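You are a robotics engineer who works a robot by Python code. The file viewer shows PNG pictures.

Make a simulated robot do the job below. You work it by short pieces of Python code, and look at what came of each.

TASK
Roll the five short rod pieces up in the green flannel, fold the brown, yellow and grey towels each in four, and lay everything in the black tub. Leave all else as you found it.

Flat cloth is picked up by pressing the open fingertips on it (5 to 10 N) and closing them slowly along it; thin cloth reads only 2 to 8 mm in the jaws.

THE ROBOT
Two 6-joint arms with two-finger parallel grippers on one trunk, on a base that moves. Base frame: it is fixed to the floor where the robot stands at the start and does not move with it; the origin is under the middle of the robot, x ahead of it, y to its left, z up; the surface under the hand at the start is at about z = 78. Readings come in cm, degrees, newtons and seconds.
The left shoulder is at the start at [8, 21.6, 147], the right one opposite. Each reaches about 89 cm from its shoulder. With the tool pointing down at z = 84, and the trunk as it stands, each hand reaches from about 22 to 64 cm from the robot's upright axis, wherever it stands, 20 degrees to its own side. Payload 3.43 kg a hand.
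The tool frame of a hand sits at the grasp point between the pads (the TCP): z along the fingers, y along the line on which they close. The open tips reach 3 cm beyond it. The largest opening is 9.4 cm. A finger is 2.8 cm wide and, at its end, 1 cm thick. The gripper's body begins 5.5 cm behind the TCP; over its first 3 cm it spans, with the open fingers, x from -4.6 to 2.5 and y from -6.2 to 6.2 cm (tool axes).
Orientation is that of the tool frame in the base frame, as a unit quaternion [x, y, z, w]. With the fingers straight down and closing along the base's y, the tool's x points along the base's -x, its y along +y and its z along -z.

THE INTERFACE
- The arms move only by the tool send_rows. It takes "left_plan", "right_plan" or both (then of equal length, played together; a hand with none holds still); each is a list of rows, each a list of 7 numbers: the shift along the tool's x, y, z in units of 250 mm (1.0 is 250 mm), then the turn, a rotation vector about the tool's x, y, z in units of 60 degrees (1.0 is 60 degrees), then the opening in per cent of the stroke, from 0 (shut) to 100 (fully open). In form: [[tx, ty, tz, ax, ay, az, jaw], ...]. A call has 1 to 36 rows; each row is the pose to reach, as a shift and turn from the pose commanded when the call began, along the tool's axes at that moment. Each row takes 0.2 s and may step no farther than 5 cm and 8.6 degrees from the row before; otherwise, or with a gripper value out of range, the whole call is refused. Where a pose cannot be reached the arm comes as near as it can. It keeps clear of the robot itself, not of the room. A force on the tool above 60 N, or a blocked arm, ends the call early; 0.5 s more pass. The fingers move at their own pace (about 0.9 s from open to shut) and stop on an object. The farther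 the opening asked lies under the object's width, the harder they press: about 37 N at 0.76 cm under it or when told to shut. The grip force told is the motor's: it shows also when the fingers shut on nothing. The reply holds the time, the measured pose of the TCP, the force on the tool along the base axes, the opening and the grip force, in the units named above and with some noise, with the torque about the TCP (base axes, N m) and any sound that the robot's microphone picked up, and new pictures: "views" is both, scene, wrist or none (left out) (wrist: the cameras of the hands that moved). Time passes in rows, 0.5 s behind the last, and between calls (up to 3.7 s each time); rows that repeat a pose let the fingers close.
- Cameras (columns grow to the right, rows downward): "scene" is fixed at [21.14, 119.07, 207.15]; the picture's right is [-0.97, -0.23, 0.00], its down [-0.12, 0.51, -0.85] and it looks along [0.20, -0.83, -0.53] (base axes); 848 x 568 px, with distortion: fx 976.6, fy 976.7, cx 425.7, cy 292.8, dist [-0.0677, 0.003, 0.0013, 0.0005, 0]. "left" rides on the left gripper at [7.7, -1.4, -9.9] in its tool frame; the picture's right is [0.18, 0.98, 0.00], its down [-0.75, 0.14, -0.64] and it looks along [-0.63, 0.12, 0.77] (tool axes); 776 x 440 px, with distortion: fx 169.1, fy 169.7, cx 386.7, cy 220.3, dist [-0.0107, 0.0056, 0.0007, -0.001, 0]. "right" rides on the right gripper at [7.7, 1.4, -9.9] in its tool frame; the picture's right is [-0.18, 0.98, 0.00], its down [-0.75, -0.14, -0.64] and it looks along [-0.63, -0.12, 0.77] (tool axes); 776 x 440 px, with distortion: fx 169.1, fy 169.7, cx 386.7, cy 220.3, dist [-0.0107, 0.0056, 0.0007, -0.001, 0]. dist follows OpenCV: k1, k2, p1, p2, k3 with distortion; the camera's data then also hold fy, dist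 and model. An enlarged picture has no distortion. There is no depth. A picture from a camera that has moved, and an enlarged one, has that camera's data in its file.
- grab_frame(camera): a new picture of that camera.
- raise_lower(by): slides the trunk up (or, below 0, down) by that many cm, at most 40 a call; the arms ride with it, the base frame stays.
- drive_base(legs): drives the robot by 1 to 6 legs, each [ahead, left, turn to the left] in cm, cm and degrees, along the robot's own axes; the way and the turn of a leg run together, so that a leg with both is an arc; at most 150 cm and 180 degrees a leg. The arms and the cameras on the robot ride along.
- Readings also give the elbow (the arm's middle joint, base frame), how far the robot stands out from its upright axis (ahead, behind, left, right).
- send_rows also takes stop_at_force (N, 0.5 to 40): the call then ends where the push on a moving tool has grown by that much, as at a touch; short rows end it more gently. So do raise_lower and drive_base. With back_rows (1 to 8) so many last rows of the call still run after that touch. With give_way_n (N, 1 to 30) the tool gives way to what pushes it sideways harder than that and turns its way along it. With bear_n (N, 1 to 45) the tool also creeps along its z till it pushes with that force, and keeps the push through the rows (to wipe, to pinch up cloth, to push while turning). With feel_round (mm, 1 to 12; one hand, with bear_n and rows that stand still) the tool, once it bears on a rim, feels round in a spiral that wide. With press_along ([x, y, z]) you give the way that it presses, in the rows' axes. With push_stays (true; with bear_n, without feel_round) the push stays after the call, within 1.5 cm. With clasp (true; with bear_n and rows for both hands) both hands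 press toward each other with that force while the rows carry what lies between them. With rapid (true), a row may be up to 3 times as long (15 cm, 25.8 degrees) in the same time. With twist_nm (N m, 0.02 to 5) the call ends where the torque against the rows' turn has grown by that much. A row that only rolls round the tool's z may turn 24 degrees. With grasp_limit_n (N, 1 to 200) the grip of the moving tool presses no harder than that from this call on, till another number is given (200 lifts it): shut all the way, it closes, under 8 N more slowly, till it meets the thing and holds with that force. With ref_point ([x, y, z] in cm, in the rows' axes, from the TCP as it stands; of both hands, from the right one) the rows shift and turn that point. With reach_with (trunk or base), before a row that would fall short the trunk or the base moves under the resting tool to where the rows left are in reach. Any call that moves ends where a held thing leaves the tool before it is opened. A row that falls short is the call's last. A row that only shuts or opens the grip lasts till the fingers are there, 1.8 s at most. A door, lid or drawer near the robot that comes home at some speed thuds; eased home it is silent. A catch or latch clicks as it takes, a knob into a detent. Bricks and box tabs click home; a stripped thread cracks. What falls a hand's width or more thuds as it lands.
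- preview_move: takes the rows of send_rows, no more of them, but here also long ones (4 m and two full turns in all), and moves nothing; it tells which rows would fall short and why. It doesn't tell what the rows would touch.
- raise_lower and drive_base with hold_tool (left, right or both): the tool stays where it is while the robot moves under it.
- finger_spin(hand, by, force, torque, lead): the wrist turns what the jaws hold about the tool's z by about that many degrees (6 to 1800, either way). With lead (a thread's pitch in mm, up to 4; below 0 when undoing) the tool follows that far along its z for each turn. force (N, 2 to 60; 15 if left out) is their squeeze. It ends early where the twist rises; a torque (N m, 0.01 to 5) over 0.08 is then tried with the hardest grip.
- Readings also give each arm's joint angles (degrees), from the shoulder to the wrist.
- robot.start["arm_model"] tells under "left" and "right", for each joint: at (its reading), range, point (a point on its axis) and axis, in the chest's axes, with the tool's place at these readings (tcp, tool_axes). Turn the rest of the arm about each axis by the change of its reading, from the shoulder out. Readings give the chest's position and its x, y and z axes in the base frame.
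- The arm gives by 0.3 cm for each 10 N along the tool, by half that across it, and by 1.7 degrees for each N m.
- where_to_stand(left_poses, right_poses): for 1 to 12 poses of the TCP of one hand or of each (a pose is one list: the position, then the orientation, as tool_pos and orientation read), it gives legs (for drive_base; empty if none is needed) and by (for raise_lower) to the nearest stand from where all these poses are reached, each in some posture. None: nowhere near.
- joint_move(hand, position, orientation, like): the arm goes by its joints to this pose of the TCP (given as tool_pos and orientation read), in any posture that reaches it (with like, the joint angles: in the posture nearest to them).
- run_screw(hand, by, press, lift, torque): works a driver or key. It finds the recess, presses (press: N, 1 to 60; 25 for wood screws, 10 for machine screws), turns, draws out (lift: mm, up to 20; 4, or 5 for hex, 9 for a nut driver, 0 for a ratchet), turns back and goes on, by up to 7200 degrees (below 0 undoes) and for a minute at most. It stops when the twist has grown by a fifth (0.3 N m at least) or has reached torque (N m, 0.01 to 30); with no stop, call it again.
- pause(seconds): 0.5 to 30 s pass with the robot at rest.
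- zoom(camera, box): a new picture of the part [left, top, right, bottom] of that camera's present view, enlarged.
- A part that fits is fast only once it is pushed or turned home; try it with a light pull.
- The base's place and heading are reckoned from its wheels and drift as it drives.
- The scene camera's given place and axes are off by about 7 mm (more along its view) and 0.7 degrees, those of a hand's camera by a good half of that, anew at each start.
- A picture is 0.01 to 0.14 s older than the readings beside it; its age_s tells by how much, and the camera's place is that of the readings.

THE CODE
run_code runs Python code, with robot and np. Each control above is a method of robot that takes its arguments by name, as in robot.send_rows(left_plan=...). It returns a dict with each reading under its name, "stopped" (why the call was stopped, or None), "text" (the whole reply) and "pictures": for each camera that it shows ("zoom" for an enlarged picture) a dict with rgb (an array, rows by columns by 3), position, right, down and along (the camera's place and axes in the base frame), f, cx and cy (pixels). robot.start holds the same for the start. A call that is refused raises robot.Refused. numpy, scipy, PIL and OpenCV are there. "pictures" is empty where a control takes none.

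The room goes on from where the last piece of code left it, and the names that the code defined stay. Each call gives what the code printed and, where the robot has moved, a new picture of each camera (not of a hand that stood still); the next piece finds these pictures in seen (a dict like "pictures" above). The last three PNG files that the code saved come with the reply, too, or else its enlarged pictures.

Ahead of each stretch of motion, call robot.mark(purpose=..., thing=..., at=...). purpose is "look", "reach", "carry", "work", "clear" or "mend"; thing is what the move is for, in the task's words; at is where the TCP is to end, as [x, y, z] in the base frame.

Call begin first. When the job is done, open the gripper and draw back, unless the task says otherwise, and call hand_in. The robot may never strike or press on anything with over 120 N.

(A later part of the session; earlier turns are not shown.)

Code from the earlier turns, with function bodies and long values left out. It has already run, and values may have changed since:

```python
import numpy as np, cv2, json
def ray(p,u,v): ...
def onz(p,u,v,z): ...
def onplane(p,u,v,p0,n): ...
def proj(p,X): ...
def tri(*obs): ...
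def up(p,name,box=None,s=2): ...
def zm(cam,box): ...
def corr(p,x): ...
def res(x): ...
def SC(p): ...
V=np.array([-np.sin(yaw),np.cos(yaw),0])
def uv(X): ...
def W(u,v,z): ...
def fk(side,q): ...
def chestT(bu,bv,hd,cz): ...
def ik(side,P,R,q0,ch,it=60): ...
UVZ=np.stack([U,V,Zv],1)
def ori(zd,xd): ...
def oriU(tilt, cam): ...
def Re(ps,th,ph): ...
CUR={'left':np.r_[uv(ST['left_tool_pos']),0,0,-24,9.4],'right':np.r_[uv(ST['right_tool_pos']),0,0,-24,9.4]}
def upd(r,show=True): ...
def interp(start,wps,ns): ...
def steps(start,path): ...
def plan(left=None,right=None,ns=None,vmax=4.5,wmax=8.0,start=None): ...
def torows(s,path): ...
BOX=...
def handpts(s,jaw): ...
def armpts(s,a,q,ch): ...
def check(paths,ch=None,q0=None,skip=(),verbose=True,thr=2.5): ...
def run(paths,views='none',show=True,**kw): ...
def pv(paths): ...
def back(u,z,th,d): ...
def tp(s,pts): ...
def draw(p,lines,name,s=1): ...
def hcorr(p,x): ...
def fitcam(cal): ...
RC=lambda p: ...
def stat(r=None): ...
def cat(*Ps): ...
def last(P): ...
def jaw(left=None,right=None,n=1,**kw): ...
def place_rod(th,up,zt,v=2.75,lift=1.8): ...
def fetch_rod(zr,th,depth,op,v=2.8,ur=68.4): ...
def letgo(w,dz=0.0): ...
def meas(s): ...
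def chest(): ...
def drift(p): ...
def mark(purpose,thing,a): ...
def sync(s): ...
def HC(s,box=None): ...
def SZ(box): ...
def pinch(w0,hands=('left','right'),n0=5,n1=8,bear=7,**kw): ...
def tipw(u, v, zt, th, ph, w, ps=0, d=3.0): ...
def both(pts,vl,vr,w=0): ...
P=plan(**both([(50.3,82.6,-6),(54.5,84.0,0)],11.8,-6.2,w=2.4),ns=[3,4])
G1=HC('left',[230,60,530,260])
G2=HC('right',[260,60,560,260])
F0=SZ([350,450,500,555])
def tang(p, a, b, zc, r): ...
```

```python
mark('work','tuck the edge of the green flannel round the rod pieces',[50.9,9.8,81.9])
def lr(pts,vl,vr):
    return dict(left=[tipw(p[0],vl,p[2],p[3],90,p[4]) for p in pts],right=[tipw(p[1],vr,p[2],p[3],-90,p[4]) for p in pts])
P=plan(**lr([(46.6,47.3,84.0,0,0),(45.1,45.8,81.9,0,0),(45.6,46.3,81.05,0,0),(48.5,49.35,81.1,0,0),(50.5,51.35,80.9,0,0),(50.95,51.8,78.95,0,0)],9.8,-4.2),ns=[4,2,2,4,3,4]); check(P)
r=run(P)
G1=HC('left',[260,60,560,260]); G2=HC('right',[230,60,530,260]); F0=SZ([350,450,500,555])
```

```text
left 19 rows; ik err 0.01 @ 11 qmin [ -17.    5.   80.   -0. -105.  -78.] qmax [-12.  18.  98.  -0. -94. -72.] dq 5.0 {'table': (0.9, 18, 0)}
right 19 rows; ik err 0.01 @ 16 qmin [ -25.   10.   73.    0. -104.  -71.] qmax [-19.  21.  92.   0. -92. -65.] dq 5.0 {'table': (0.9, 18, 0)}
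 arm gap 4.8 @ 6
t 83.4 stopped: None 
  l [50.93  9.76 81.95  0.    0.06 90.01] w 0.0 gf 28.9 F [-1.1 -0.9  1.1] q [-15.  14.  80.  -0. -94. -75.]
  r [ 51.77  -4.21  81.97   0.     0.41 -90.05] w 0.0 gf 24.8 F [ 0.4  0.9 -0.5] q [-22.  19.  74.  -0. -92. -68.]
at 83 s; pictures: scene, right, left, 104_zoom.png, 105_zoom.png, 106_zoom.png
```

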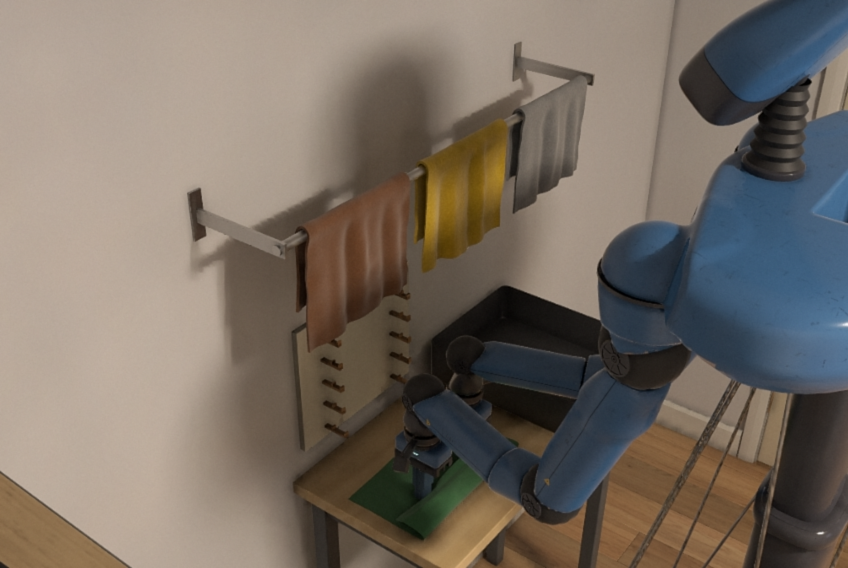

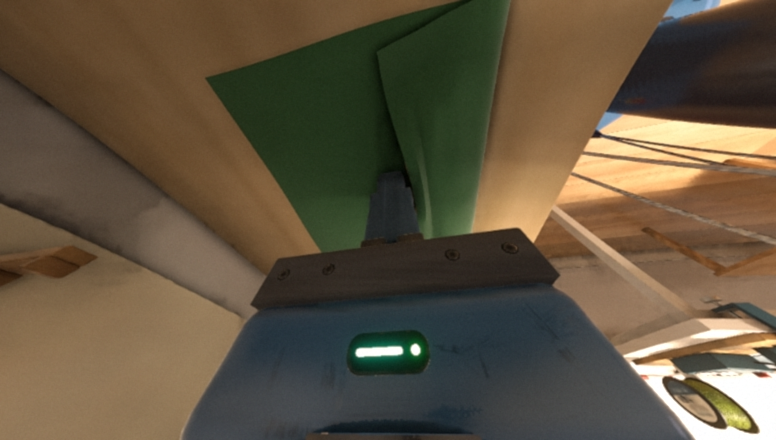

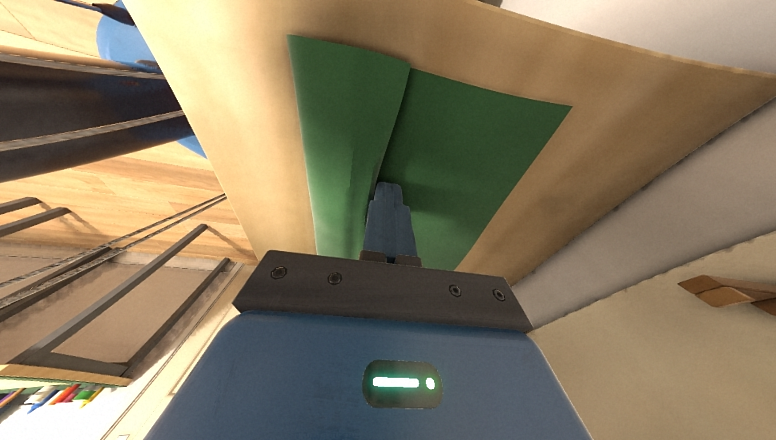

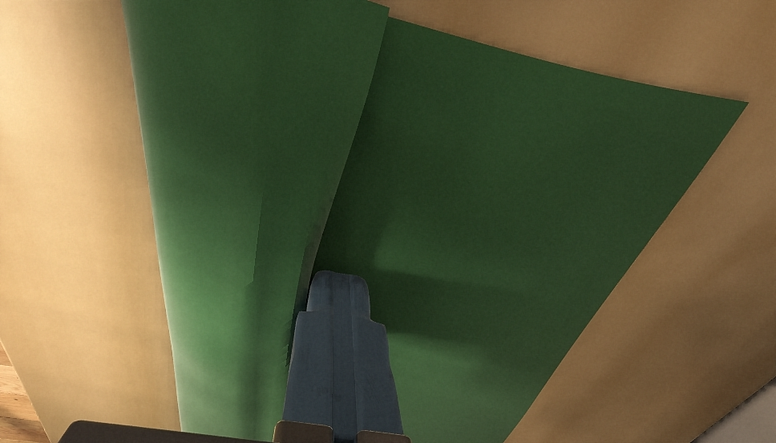

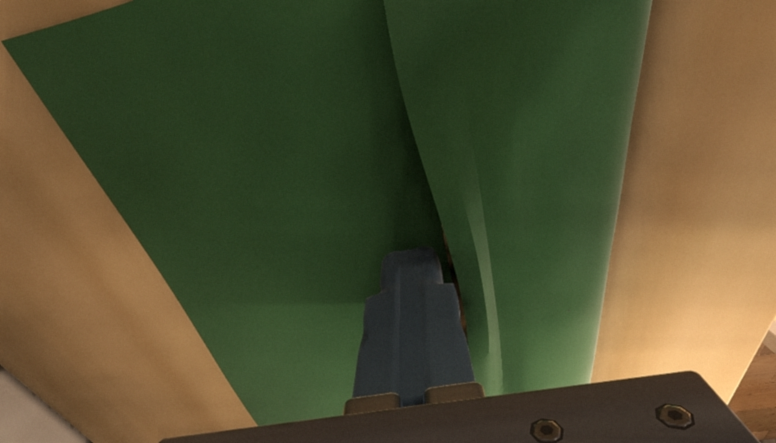

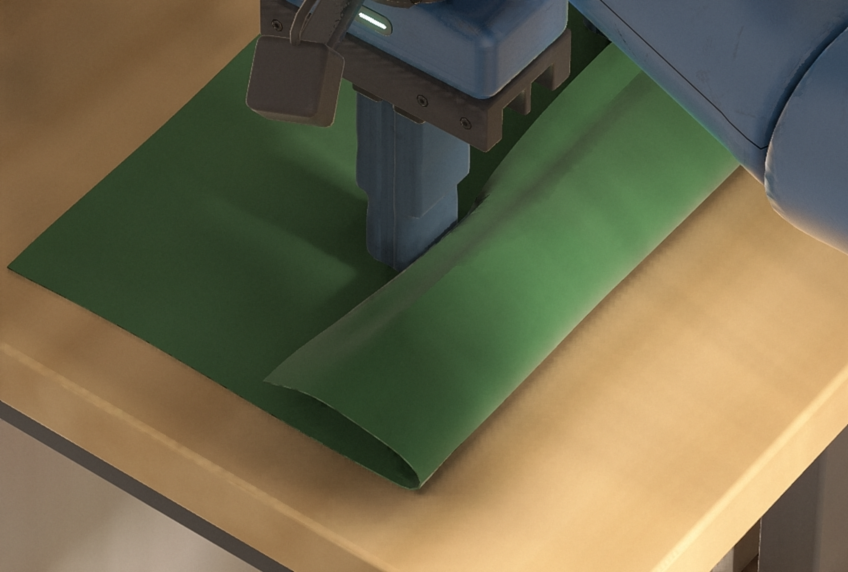

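```python
F1=SZ([315,365,425,445])
box=[W(u,v,z) for u in(66.5,67.3,72) for v in(12.2,13.4,-6.4,-7.6) for z in(86.3,87.8)]
draw(F1,[(box,(0,255,255))],'a.png')
print('far edge',[uv(onz(G1,a,b,78.15)).round(2)[:2] for a,b in[(748,102),(620,275),(507,440)]],[uv(onz(G2,a,b,78.15)).round(2)[:2] for a,b in[(2,41),(135,235),(257,425)]])
print('flap edge',uv(tri((G1,389,8),(F0,263,379))[0]))
```

```text
far edge [array([61.96, 18.46]), array([62.  , 12.62]), array([62.58,  1.92])] [array([ 62.2 , -13.24]), array([62.11, -7.53]), array([62.39,  3.78])]
flap edge [50.68 18.41 79.43]
at 83 s; pictures: a.png
```

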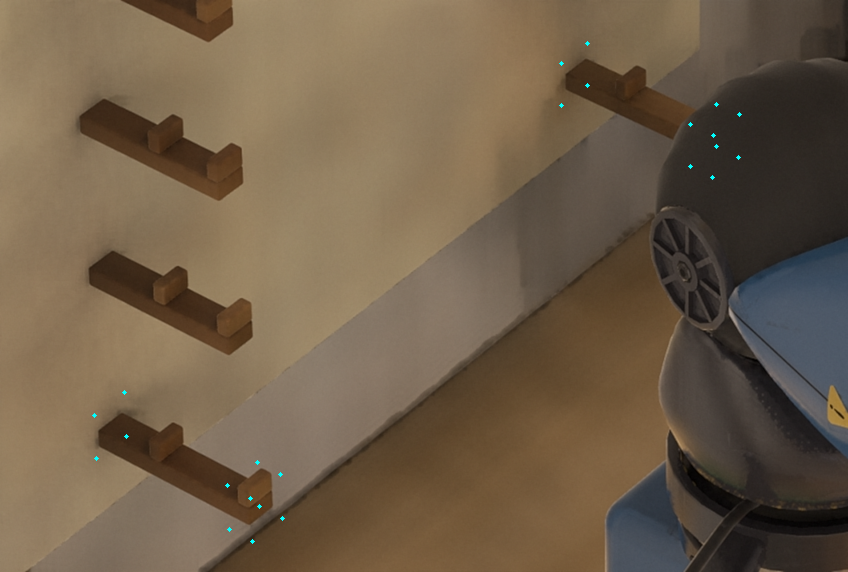

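```python
BOX['pegL']=[66.6,72,12.3,13.3,86.3,109]; BOX['pegR']=[66.6,72,-7.5,-6.5,86.3,109]
mark('reach','far edge of the green flannel',[60.7,9,81.1])
P=plan(**lr([(53,53.6,79.6,0,0.3),(57,57.2,80.0,0,2.2),(60.7,60.7,78.55,0,2.2)],9.0,-3.3),ns=[3,3,4]); check(P); pv(P)
r=run(P,stop_at_force=12)
G1=HC('left',[290,100,490,240]); G2=HC('right',[290,100,490,240])
```

```text
left 10 rows; ik err 0.0 @ 0 qmin [-15.  15.  49.  -0. -94. -77.] qmax [-13.  34.  79.  -0. -82. -74.] dq 5.0 {'table': (0.5, 9, 0), 'pegL': (0.8, 8, 24)}
right 10 rows; ik err 0.0 @ 0 qmin [-22.  19.  40.  -0. -92. -71.] qmax [-19.  39.  73.   0. -78. -68.] dq 6.0 {'table': (0.5, 9, 0), 'pegR': (0.7, 8, 54)}
 arm gap 3.1 @ 9
every row is in reach
t 88.1 stopped: None 
  l [60.66  9.01 81.48 -0.02 -0.19 89.99] w 2.18 gf 0.1 F [-0.6  0.2  0.9] q [-13.  34.  49.  -0. -83. -76.]
  r [ 60.65  -3.27  81.45   0.02  -0.12 -90.03] w 2.21 gf 0.1 F [ 0.9  0.4 -0.2] q [-20.  38.  40.  -0. -78. -71.]
at 88 s; pictures: scene, right, left, 111_zoom.png, 112_zoom.png
```

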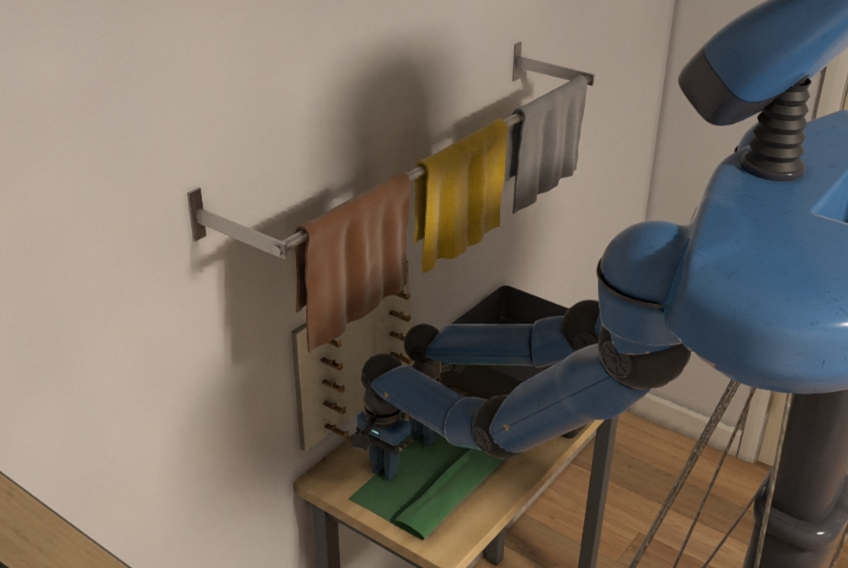

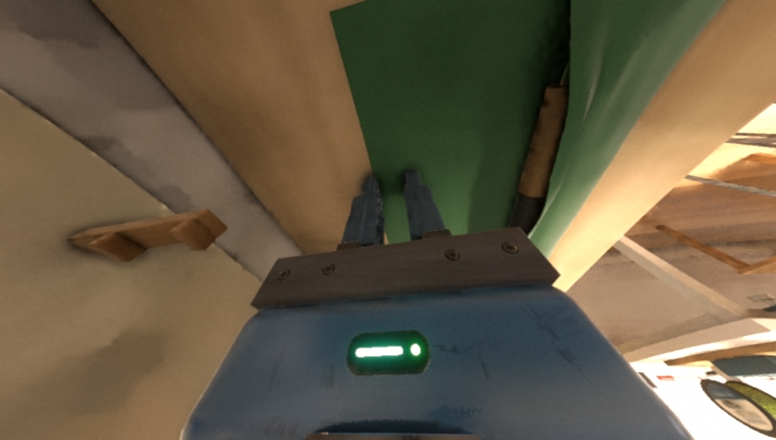

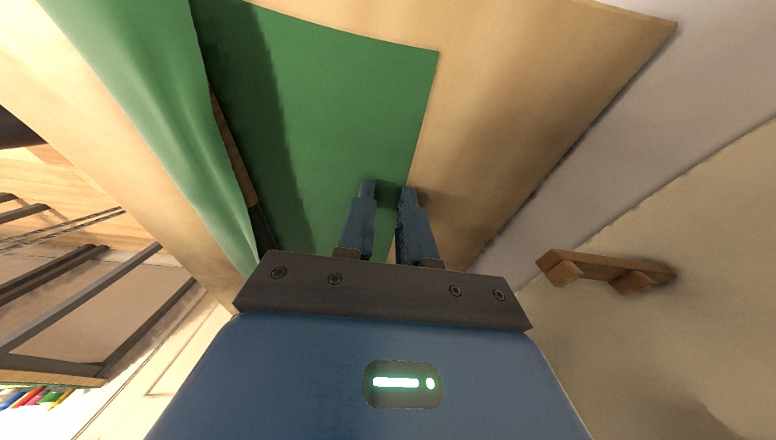

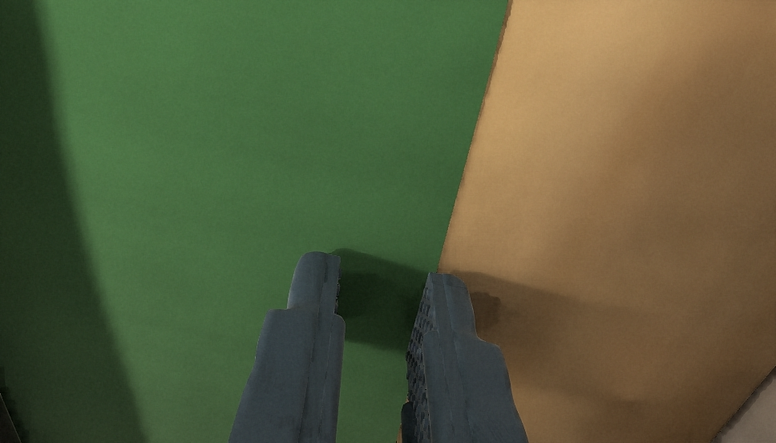

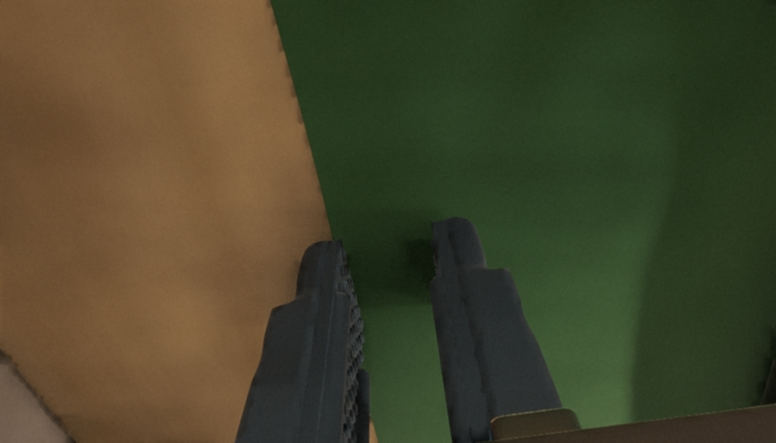

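```python
mark('work','pinch up the far edge of the green flannel',[60.7,9,81.0])
r=pinch(2.2,n0=4,n1=7)
G1=HC('left'); G2=HC('right'); F0=SZ([340,450,490,555])
```

```text
t 93.8 stopped: None 
  l [60.7   8.99 81.13 -0.02  0.41 89.99] w 0.18 gf 37.5 F [-0.9 -1.4  7. ] q [-13.  34.  48.  -0. -81. -76.]
  r [ 60.78  -3.19  81.12   0.02   0.06 -90.03] w 0.18 gf 36.9 F [ 0.4 -0.4  5. ] q [-19.  40.  37.   0. -76. -71.]
at 94 s; pictures: scene, right, left, 117_zoom.png
```

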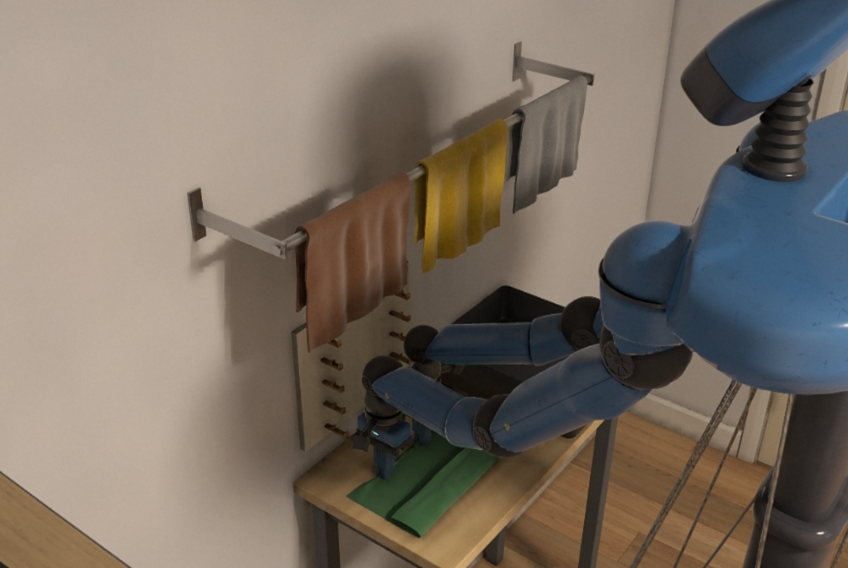

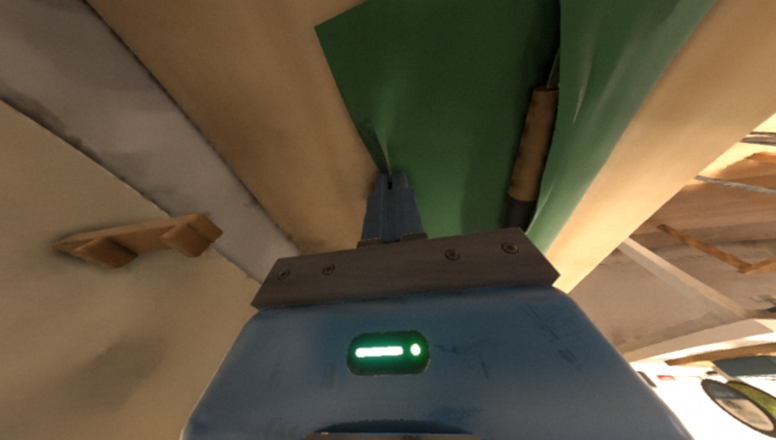

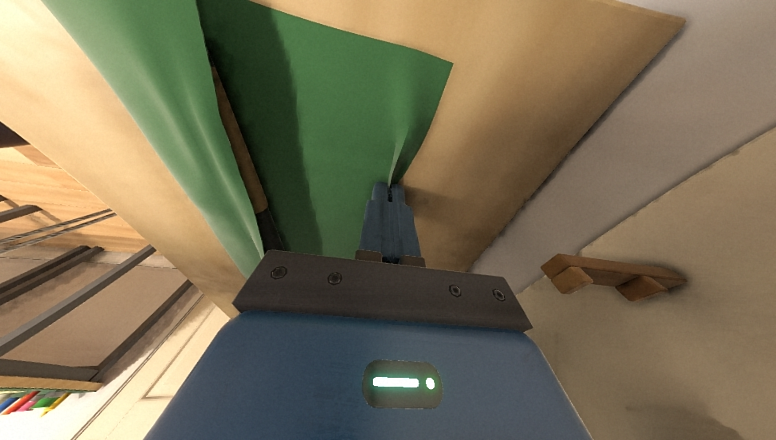

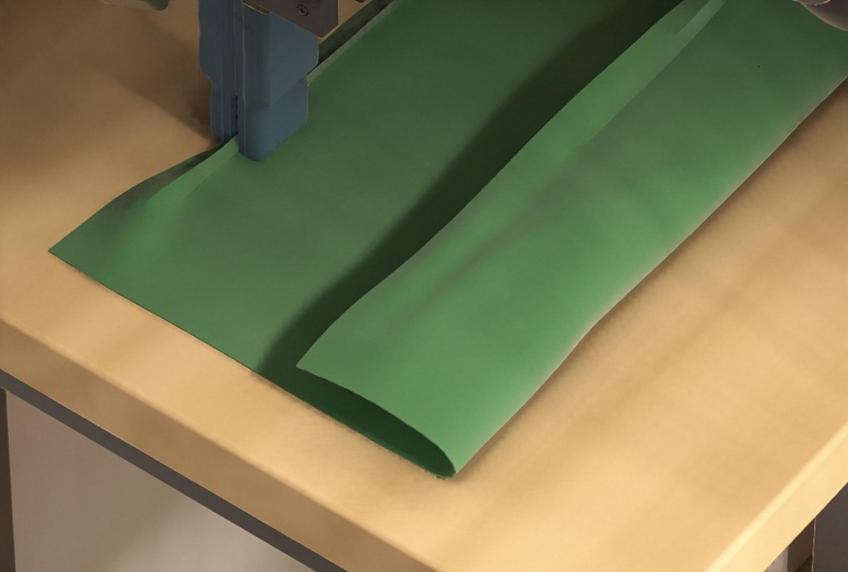

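```python
def invol(uc,L,al,sl):
    a=np.radians(al); r=1.35; l=L-r*a-sl
    return uc+r*np.sin(a)+l*np.cos(a), 79.5-r*np.cos(a)+l*np.sin(a)
pts=[]
for al,sl,th in[(15,0.3,0),(45,0.9,0),(90,1.4,10),(135,1.0,32),(172,0.4,45)]:
    (ul,zl),(ur,zr)=invol(49.65,11.05,al,sl),invol(50.4,10.35,al,sl); pts.append((ul,ur,(zl+zr)/2,th,0))
print(np.array(pts))
mark('work','wind the green flannel round the rod pieces',tipw(pts[-1][0],9,pts[-1][2],45,90,0))
P=plan(**lr(pts,9.0,-3.25),ns=[3,4,5,5,5]); check(P)
r=run(P)
G1=HC('left',[260,60,620,280]); G2=HC('right',[160,40,520,260]); F0=SZ([360,450,510,555])
```

```text
[[60.04 60.12 80.8   0.    0.  ]
 [57.03 57.29 84.73  0.    0.  ]
 [51.   51.75 86.68 10.    0.  ]
 [45.75 46.99 85.06 32.    0.  ]
 [43.3  44.75 81.71 45.    0.  ]]
left 22 rows; ik err 0.01 @ 0 qmin [ -34.  -20.   49.  -30. -102.  -77.] qmax [-13.  33. 114.   0. -53. -46.] dq 6.0 {'table': (0.6, 0, 37), 'pegL': (0.8, 0, 28)}
right 22 rows; ik err 0.0 @ 1 qmin [ -42.  -13.   39.  -34. -100.  -71.] qmax [-19.  39. 107.   0. -59. -38.] dq 6.0 {'table': (0.6, 0, 1), 'pegR': (0.8, 1, 58)}
 arm gap 3.0 @ 0
t 98.8 stopped: None 
  l [41.16  8.94 83.61 -0.15 44.69 89.84] w 0.18 gf 37.3 F [-1.7 -0.9  1.5] q [-34. -20. 109. -29. -53. -46.]
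  r [ 42.52  -3.28  83.54  -0.01  44.51 -90.4 ] w 0.18 gf 37.4 F [ 1.1 -0.5  0.8] q [-42. -13. 103. -34. -59. -38.]
at 99 s; pictures: scene, right, left, 120_zoom.png, 121_zoom.png, 122_zoom.png
```

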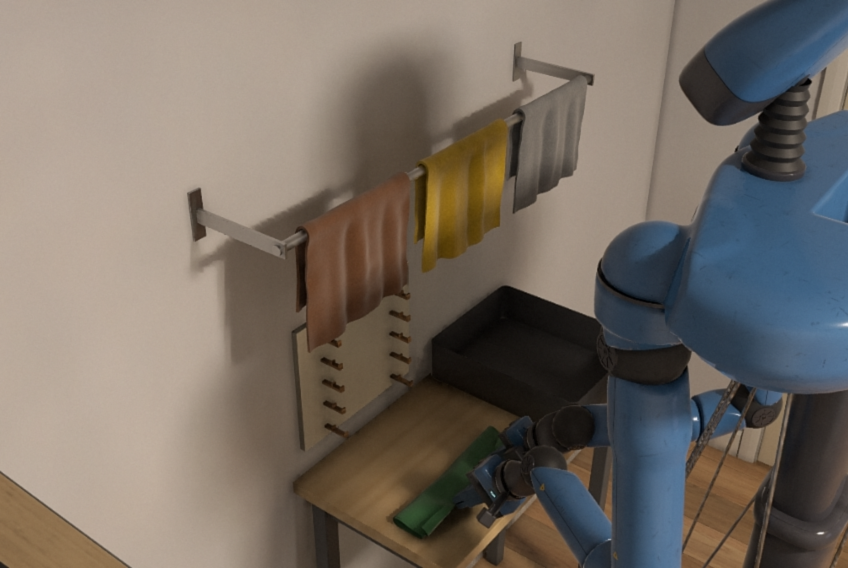

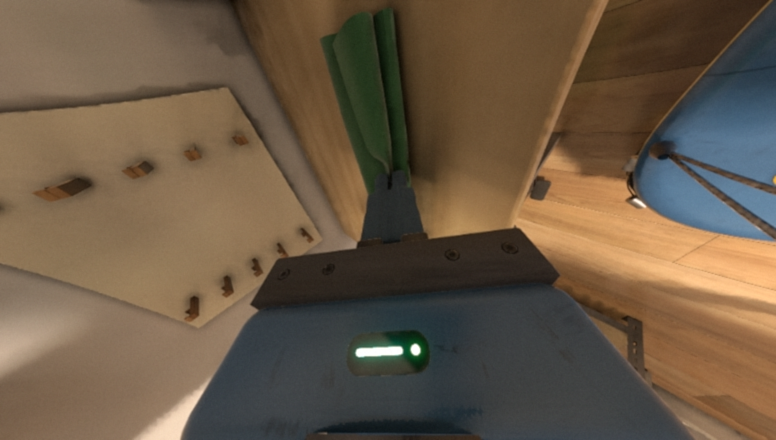

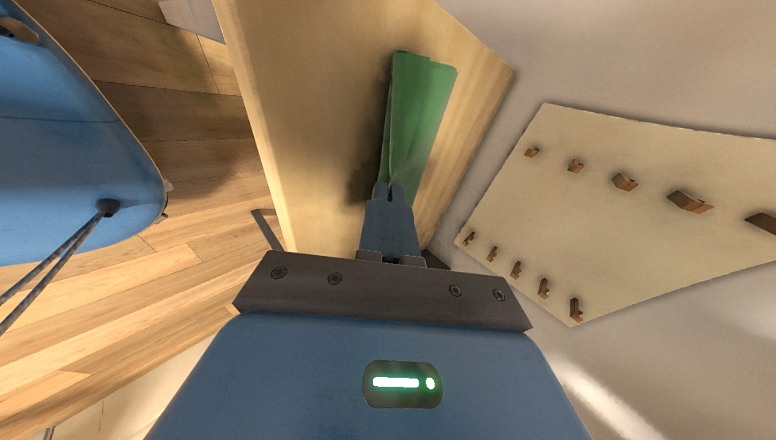

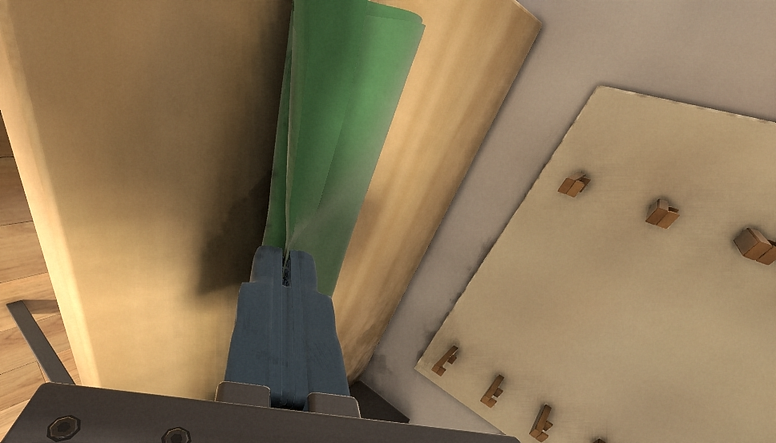

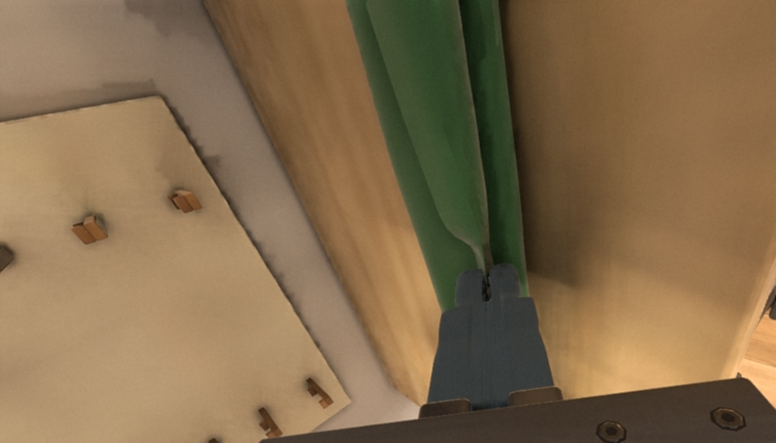

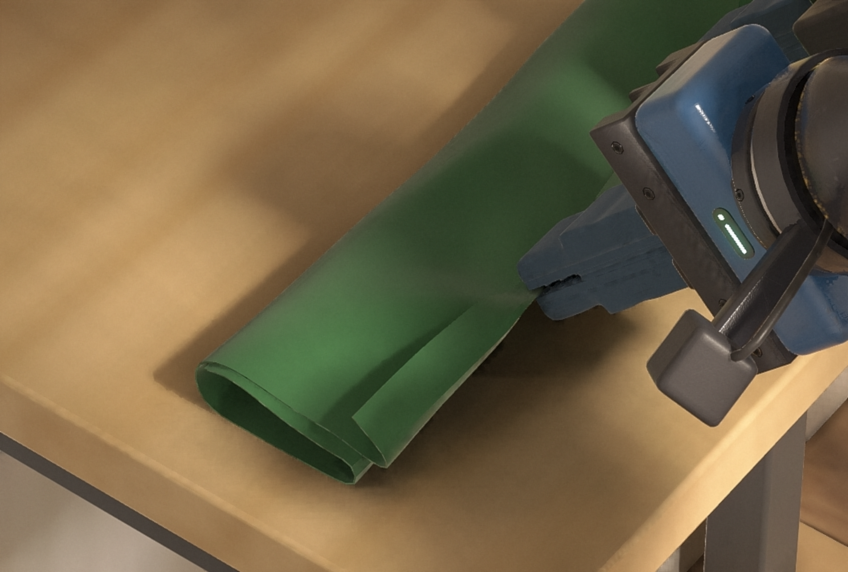

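```python
print([uv(onplane(F0,a,b,W(0,18.45,0),V)).round(2) for a,b in[(196,378),(204,362),(212,405),(353,483),(357,468),(386,467),(353,418)]])
mark('work','wind the green flannel round the rod pieces',tipw(42.6,9,79.2,45,90,0))
P=plan(**lr([(42.55,43.9,80.3,45,0),(42.45,43.75,79.15,45,0)],9.0,-3.25),ns=[3,3]); check(P)
r=run(P)
F0=SZ([360,460,510,565])
mark('clear','green flannel',tipw(39,9,81,45,90,0))
r=jaw(left=1.3,right=1.3)
P=plan(**lr([(40.6,41.9,79.25,45,1.3),(38.6,39.9,79.6,44,1.3)],9.0,-3.25),ns=[4,3]); check(P)
r=run(P)
F1=SZ([370,440,540,560]); G1=HC('left',[260,20,560,240])
```

```text
[array([51.2 , 18.45, 79.19]), array([50.85, 18.45, 80.14]), array([50.52, 18.45, 78.36]), array([44.61, 18.45, 78.48]), array([44.46, 18.45, 79.27]), array([43.28, 18.45, 80.06]), array([44.64, 18.45, 81.42])]
left 6 rows; ik err 0.01 @ 1 qmin [-35. -21. 105. -32. -52. -45.] qmax [-34. -21. 108. -30. -49. -41.] dq 1.0 {'table': (0.4, 5, 31)}
right 6 rows; ik err 0.01 @ 1 qmin [-44. -14.  99. -36. -58. -38.] qmax [-43. -13. 103. -34. -56. -33.] dq 2.0 {'table': (0.4, 5, 1)}
 arm gap 3.1 @ 5
t 100.9 stopped: None 
  l [40.37  9.02 81.25 -0.15 44.69 89.84] w 0.18 gf 36.6 F [-0.9 -1.2  1.9] q [-35. -21. 105. -32. -50. -42.]
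  r [ 41.62  -3.22  81.3    0.35  45.2  -89.35] w 0.18 gf 37.4 F [ 2.1 -0.1 -0.7] q [-44. -14.  99. -36. -55. -33.]
t 101.8 stopped: None 
  l [40.29  9.09 81.32  0.2  45.03 90.3 ] w 1.27 gf 0.0 F [-1.3 -0.1  1.4] q [-35. -21. 105. -33. -50. -41.]
  r [ 41.68  -3.26  81.3    0.09  45.42 -89.79] w 1.25 gf 0.1 F [ 3.1 -1.7  1.1] q [-44. -14.  99. -37. -55. -33.]
left 7 rows; ik err 0.01 @ 1 qmin [-41. -25. 105. -35. -53. -41.] qmax [-35. -21. 109. -33. -50. -35.] dq 1.0 {'table': (0.0, 0, 31)}
right 7 rows; ik err 0.01 @ 2 qmin [-50. -17.  99. -38. -60. -33.] qmax [-44. -14. 103. -37. -55. -29.] dq 1.0 {'table': (0.0, 0, 7)}
 arm gap 3.1 @ 3
t 103.7 stopped: None 
  l [36.59  8.96 81.75 -0.08 43.95 89.82] w 1.27 gf 0.0 F [-1.7 -0.5  0.6] q [-41. -25. 109. -35. -53. -35.]
  r [ 37.83  -3.27  81.78  -0.04  43.73 -89.89] w 1.27 gf 0.1 F [ 1.4 -0.6  1.3] q [-50. -17. 104. -37. -60. -29.]
at 104 s; pictures: scene, right, left, 125_zoom.png, 128_zoom.png, 129_zoom.png
```

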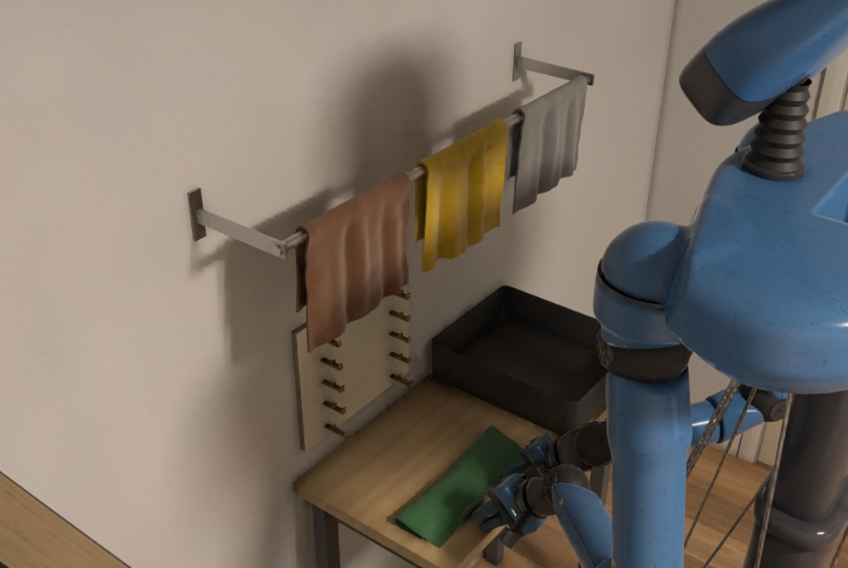

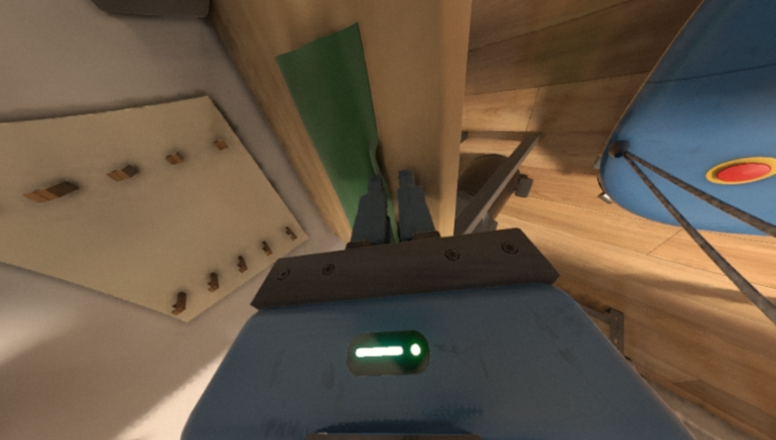

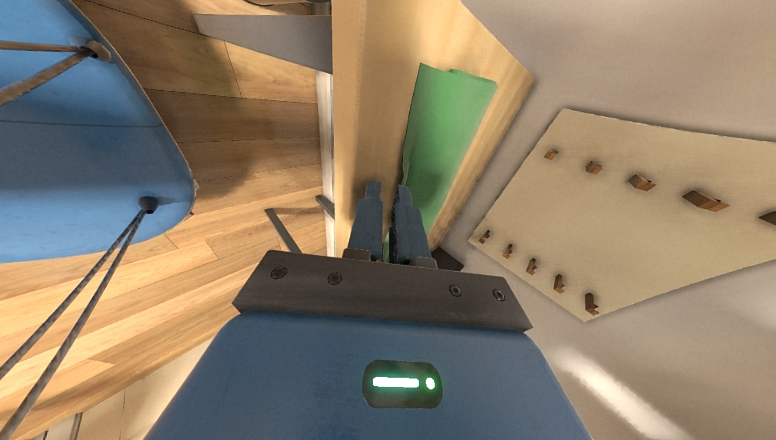

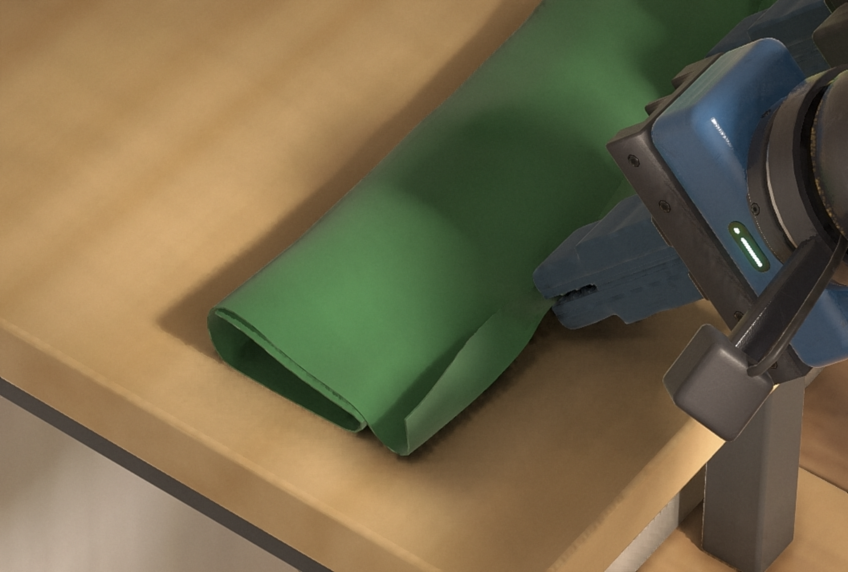

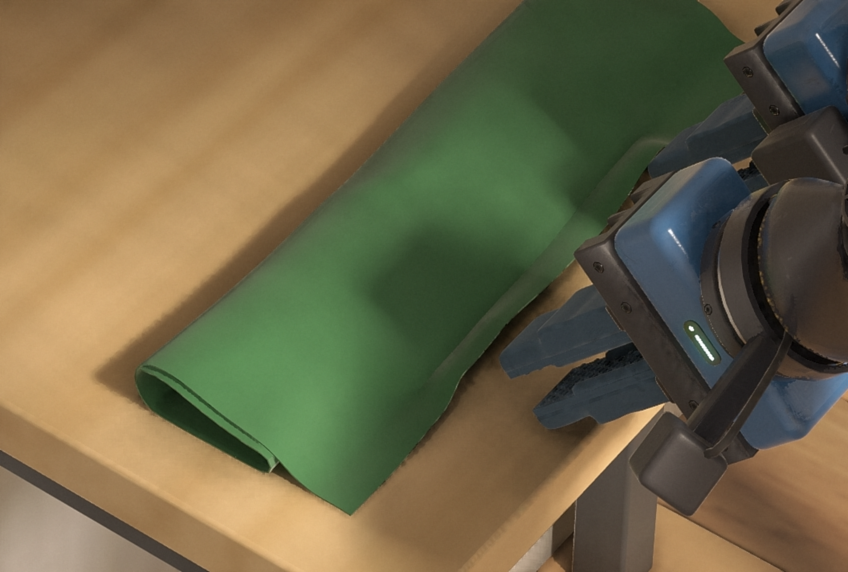

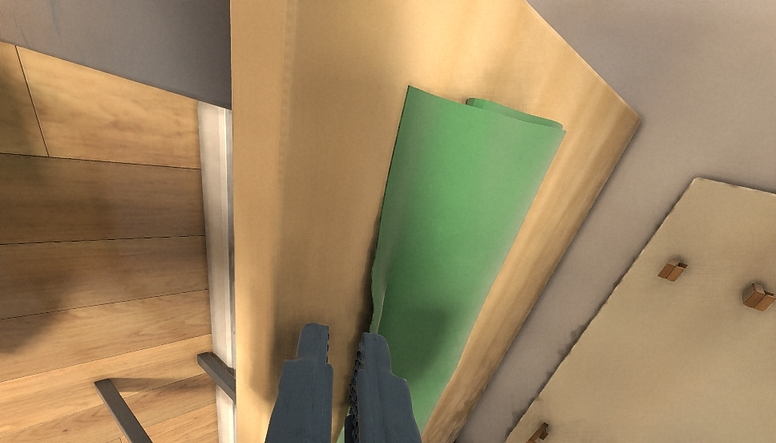

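```python
print([uv(onplane(F1,a,b,W(0,18.45,0),V)).round(2) for a,b in[(135,380),(145,364),(270,472),(352,514)]])
print('far side',[tang(F1,a,b,79.5,1.4) for a,b in[(250,275),(345,183),(440,90),(520,5)]])
print('tail',[uv(onz(F1,a,b,78.3)).round(1) for a,b in[(430,430),(520,315),(570,265),(740,43),(697,3)]])
mark('reach','roll of green flannel',[47.9,2.9,81.5])
P=plan(left=[[36,17,84,0,44,90,2],[37.5,29,85,0,45,90,4.5],[37.5,31,85,0,45,90,4.5]],right=[[41,-1.5,85.3,0,28,-90,5],[47.6,2.8,86,0,2,-90,8.6],[47.9,2.9,84.6,0,0,-90,8.6]],ns=[4,5,2]); check(P)
r=run(P)
G2=HC('right',[240,40,560,260]); F1=SZ([370,440,540,560]); G1=HC('left',[330,120,630,300])
```

```text
[array([50.93, 18.45, 79.26]), array([50.43, 18.45, 80.4 ]), array([44.46, 18.45, 78.47]), array([40.64, 18.45, 78.72])]
far side [(np.float64(49.09), np.float64(11.5)), (np.float64(49.24), np.float64(5.0)), (np.float64(49.43), np.float64(-1.8)), (np.float64(49.84), np.float64(-8.2))]
tail [array([41. , 12.9, 78.3]), array([41.8,  5.8, 78.3]), array([41.8,  2.3, 78.3]), array([ 43.6, -13. ,  78.3]), array([ 46.4, -14.1,  78.3])]
left 11 rows; ik err 0.01 @ 3 qmin [ -39.  -34.  110.  -34.  -52. -133.] qmax [ 33. -26. 118.  29. -40. -37.] dq 17.0 {'table': (0.7, 0, 37)}
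right 11 rows; ik err 0.0 @ 2 qmin [-48. -17.  79. -35. -99. -59.] qmax [-32.  18. 108.   0. -62. -32.] dq 6.0 {'table': (0.8, 0, 7)}
 arm gap 3.9 @ 0
t 105.9 stopped: None ["left hand out of reach, approached as far as the arm can: row 8 (row 8: the arm would meet the robot's body; short by 1.5 cm and 0.0 degrees)"]
  l [37.04 25.7  84.94  0.26 44.56 89.98] w 4.26 gf 0.2 F [-1.2 -0.9  1.9] q [  16.  -32.  118.   16.  -44. -113.]
  r [ 46.79   2.39  85.97   0.06   5.06 -90.06] w 8.37 gf 0.0 F [-0.4 -0.5 -2.5] q [-33.  14.  87.  -3. -97. -58.]
at 106 s; pictures: scene, right, left, 132_zoom.png, 133_zoom.png, 134_zoom.png
```

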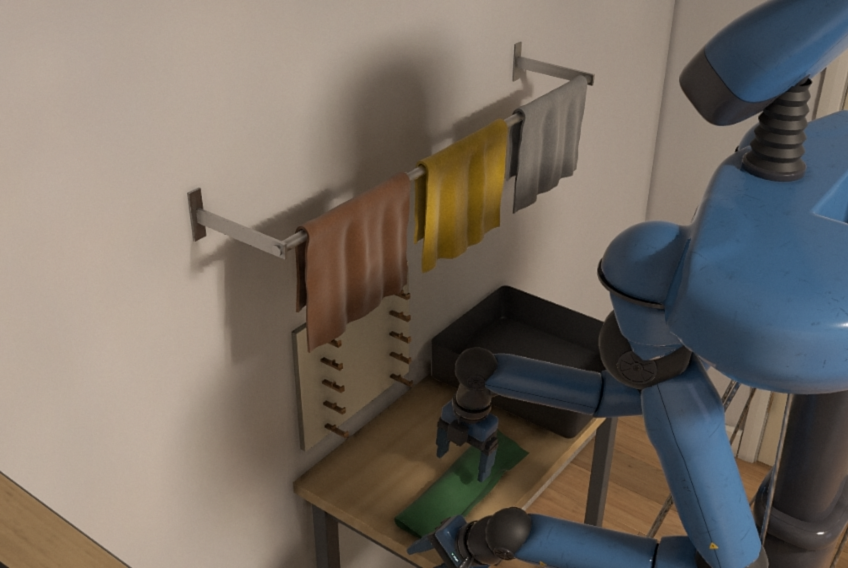

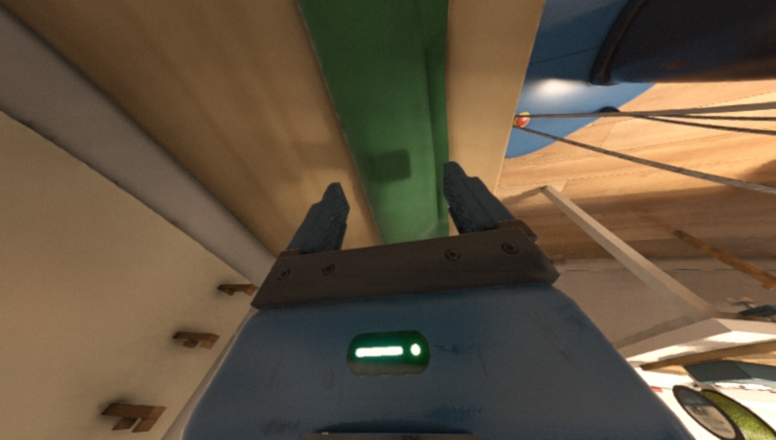

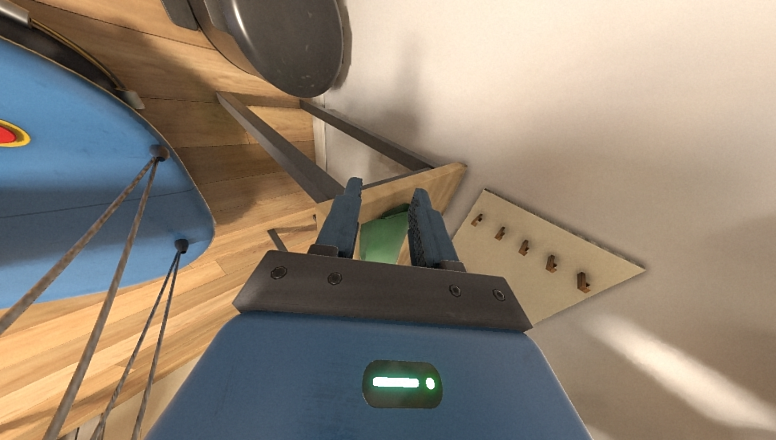

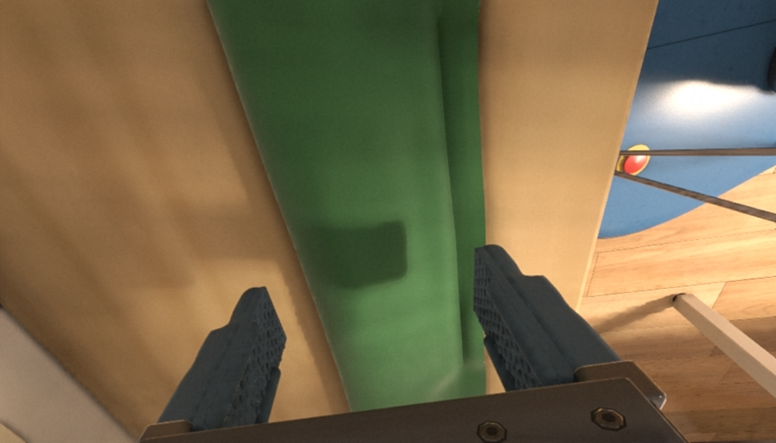

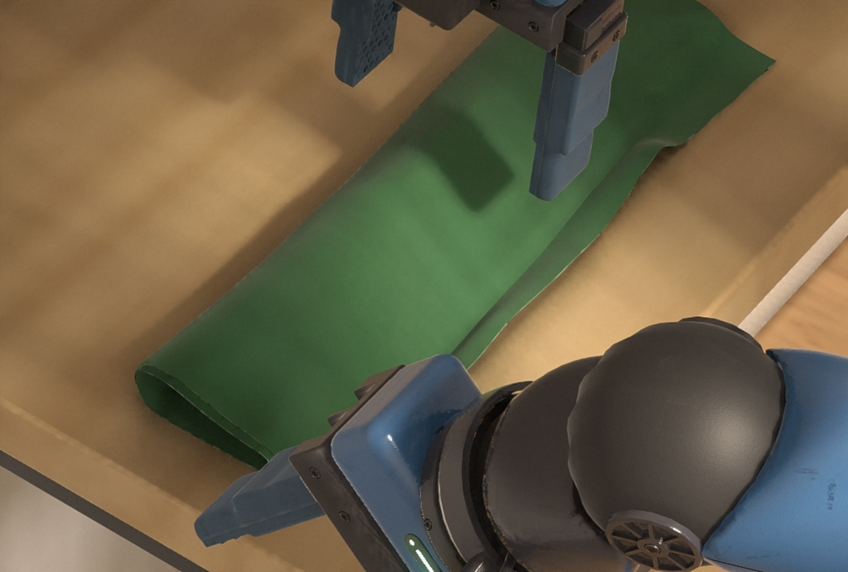

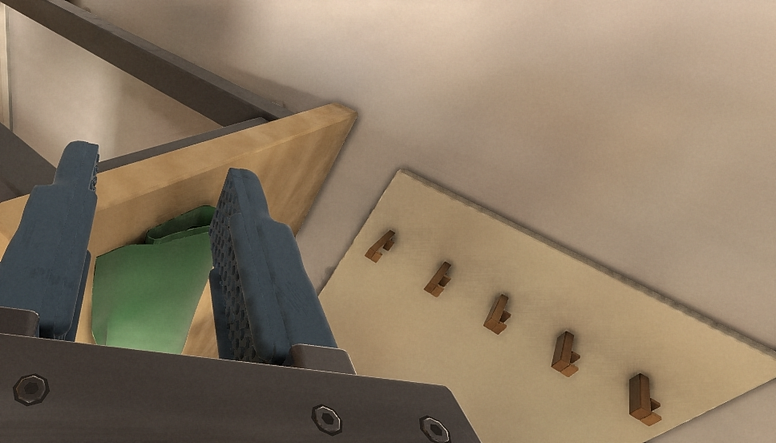

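```python
def run(paths,views='none',show=True,**kw):
    n=len(next(iter(paths.values()))); k=int(np.ceil(n/36)); r=None
    for part in np.array_split(np.arange(n),k):
        args={s+'_plan':torows(s,p[part]) for s,p in paths.items()}
        r=robot.send_rows(**args,**kw)
        for s,p in paths.items(): CUR[s]=p[part[-1]].copy()
        bad=bool(r['stopped']) or 'out of reach' in r['text']
        upd(r,(show and part[-1]==n-1) or bad)
        if bad: r['stopped']=r['stopped'] or 'short'; break
    return r
def ok(paths):
    t=robot.preview_move(**{s+'_plan':torows(s,p[np.unique(np.linspace(0,len(p)-1,min(36,len(p))).round().astype(int))]) for s,p in paths.items()})['text']
    good='every row is in reach' in t
    if not good: print('PREVIEW:',t[:600])
    return good
mark('reach','roll of green flannel',[47.65,2.9,81.5])
P=plan(right=[[47.6,2.9,84.0,0,0,-90,7.9],[47.65,2.9,81.55,0,0,-90,7.9]],ns=[3,4]); check(P)
r=run(P)
F0=SZ([390,430,530,530])
mark('work','gather the roll of green flannel',[47.65,2.9,81.5])
CUR['right'][6]=0
r=upd(robot.send_rows(right_plan=[[0,0,0,0,0,0,float(w/9.4*100)] for w in np.linspace(7.9,2.0,12)[1:]]+[[0,0,0,0,0,0,0]],grasp_limit_n=12))
G2=HC('right',[240,20,560,240]); F1=SZ([370,420,560,560])
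```

```text
right 7 rows; ik err 0.01 @ 3 qmin [-33.  15.  73.  -2. -97. -58.] qmax [-32.  18.  85.   0. -92. -58.] dq 4.0 {'table': (0.5, 6, 0)}
 arm gap 17.1 @ 0
t 107.6 stopped: None 
  l [37.08 25.72 84.91  0.28 44.56 89.98] w 4.26 gf 0.2 F [-1.2 -1.2  1.6] q [  16.  -32.  118.   16.  -44. -113.]
  r [ 47.73   2.91  81.57   0.     0.16 -89.73] w 7.85 gf 0.0 F [-1.1  1.3  0.5] q [-32.  18.  74.  -0. -92. -58.]
t 113.4 stopped: None 
  l [37.06 25.72 84.91  0.28 44.56 89.98] w 4.26 gf 0.1 F [-1.3 -1.2  1.7] q [  16.  -32.  118.   16.  -44. -113.]
  r [ 47.77   2.91  81.62   0.02  -0.12 -89.71] w 3.15 gf 9.9 F [-1.2  1.4  1.4] q [-32.  18.  73.  -0. -92. -58.]
at 114 s; pictures: scene, right, 137_zoom.png, 139_zoom.png, 140_zoom.png
```

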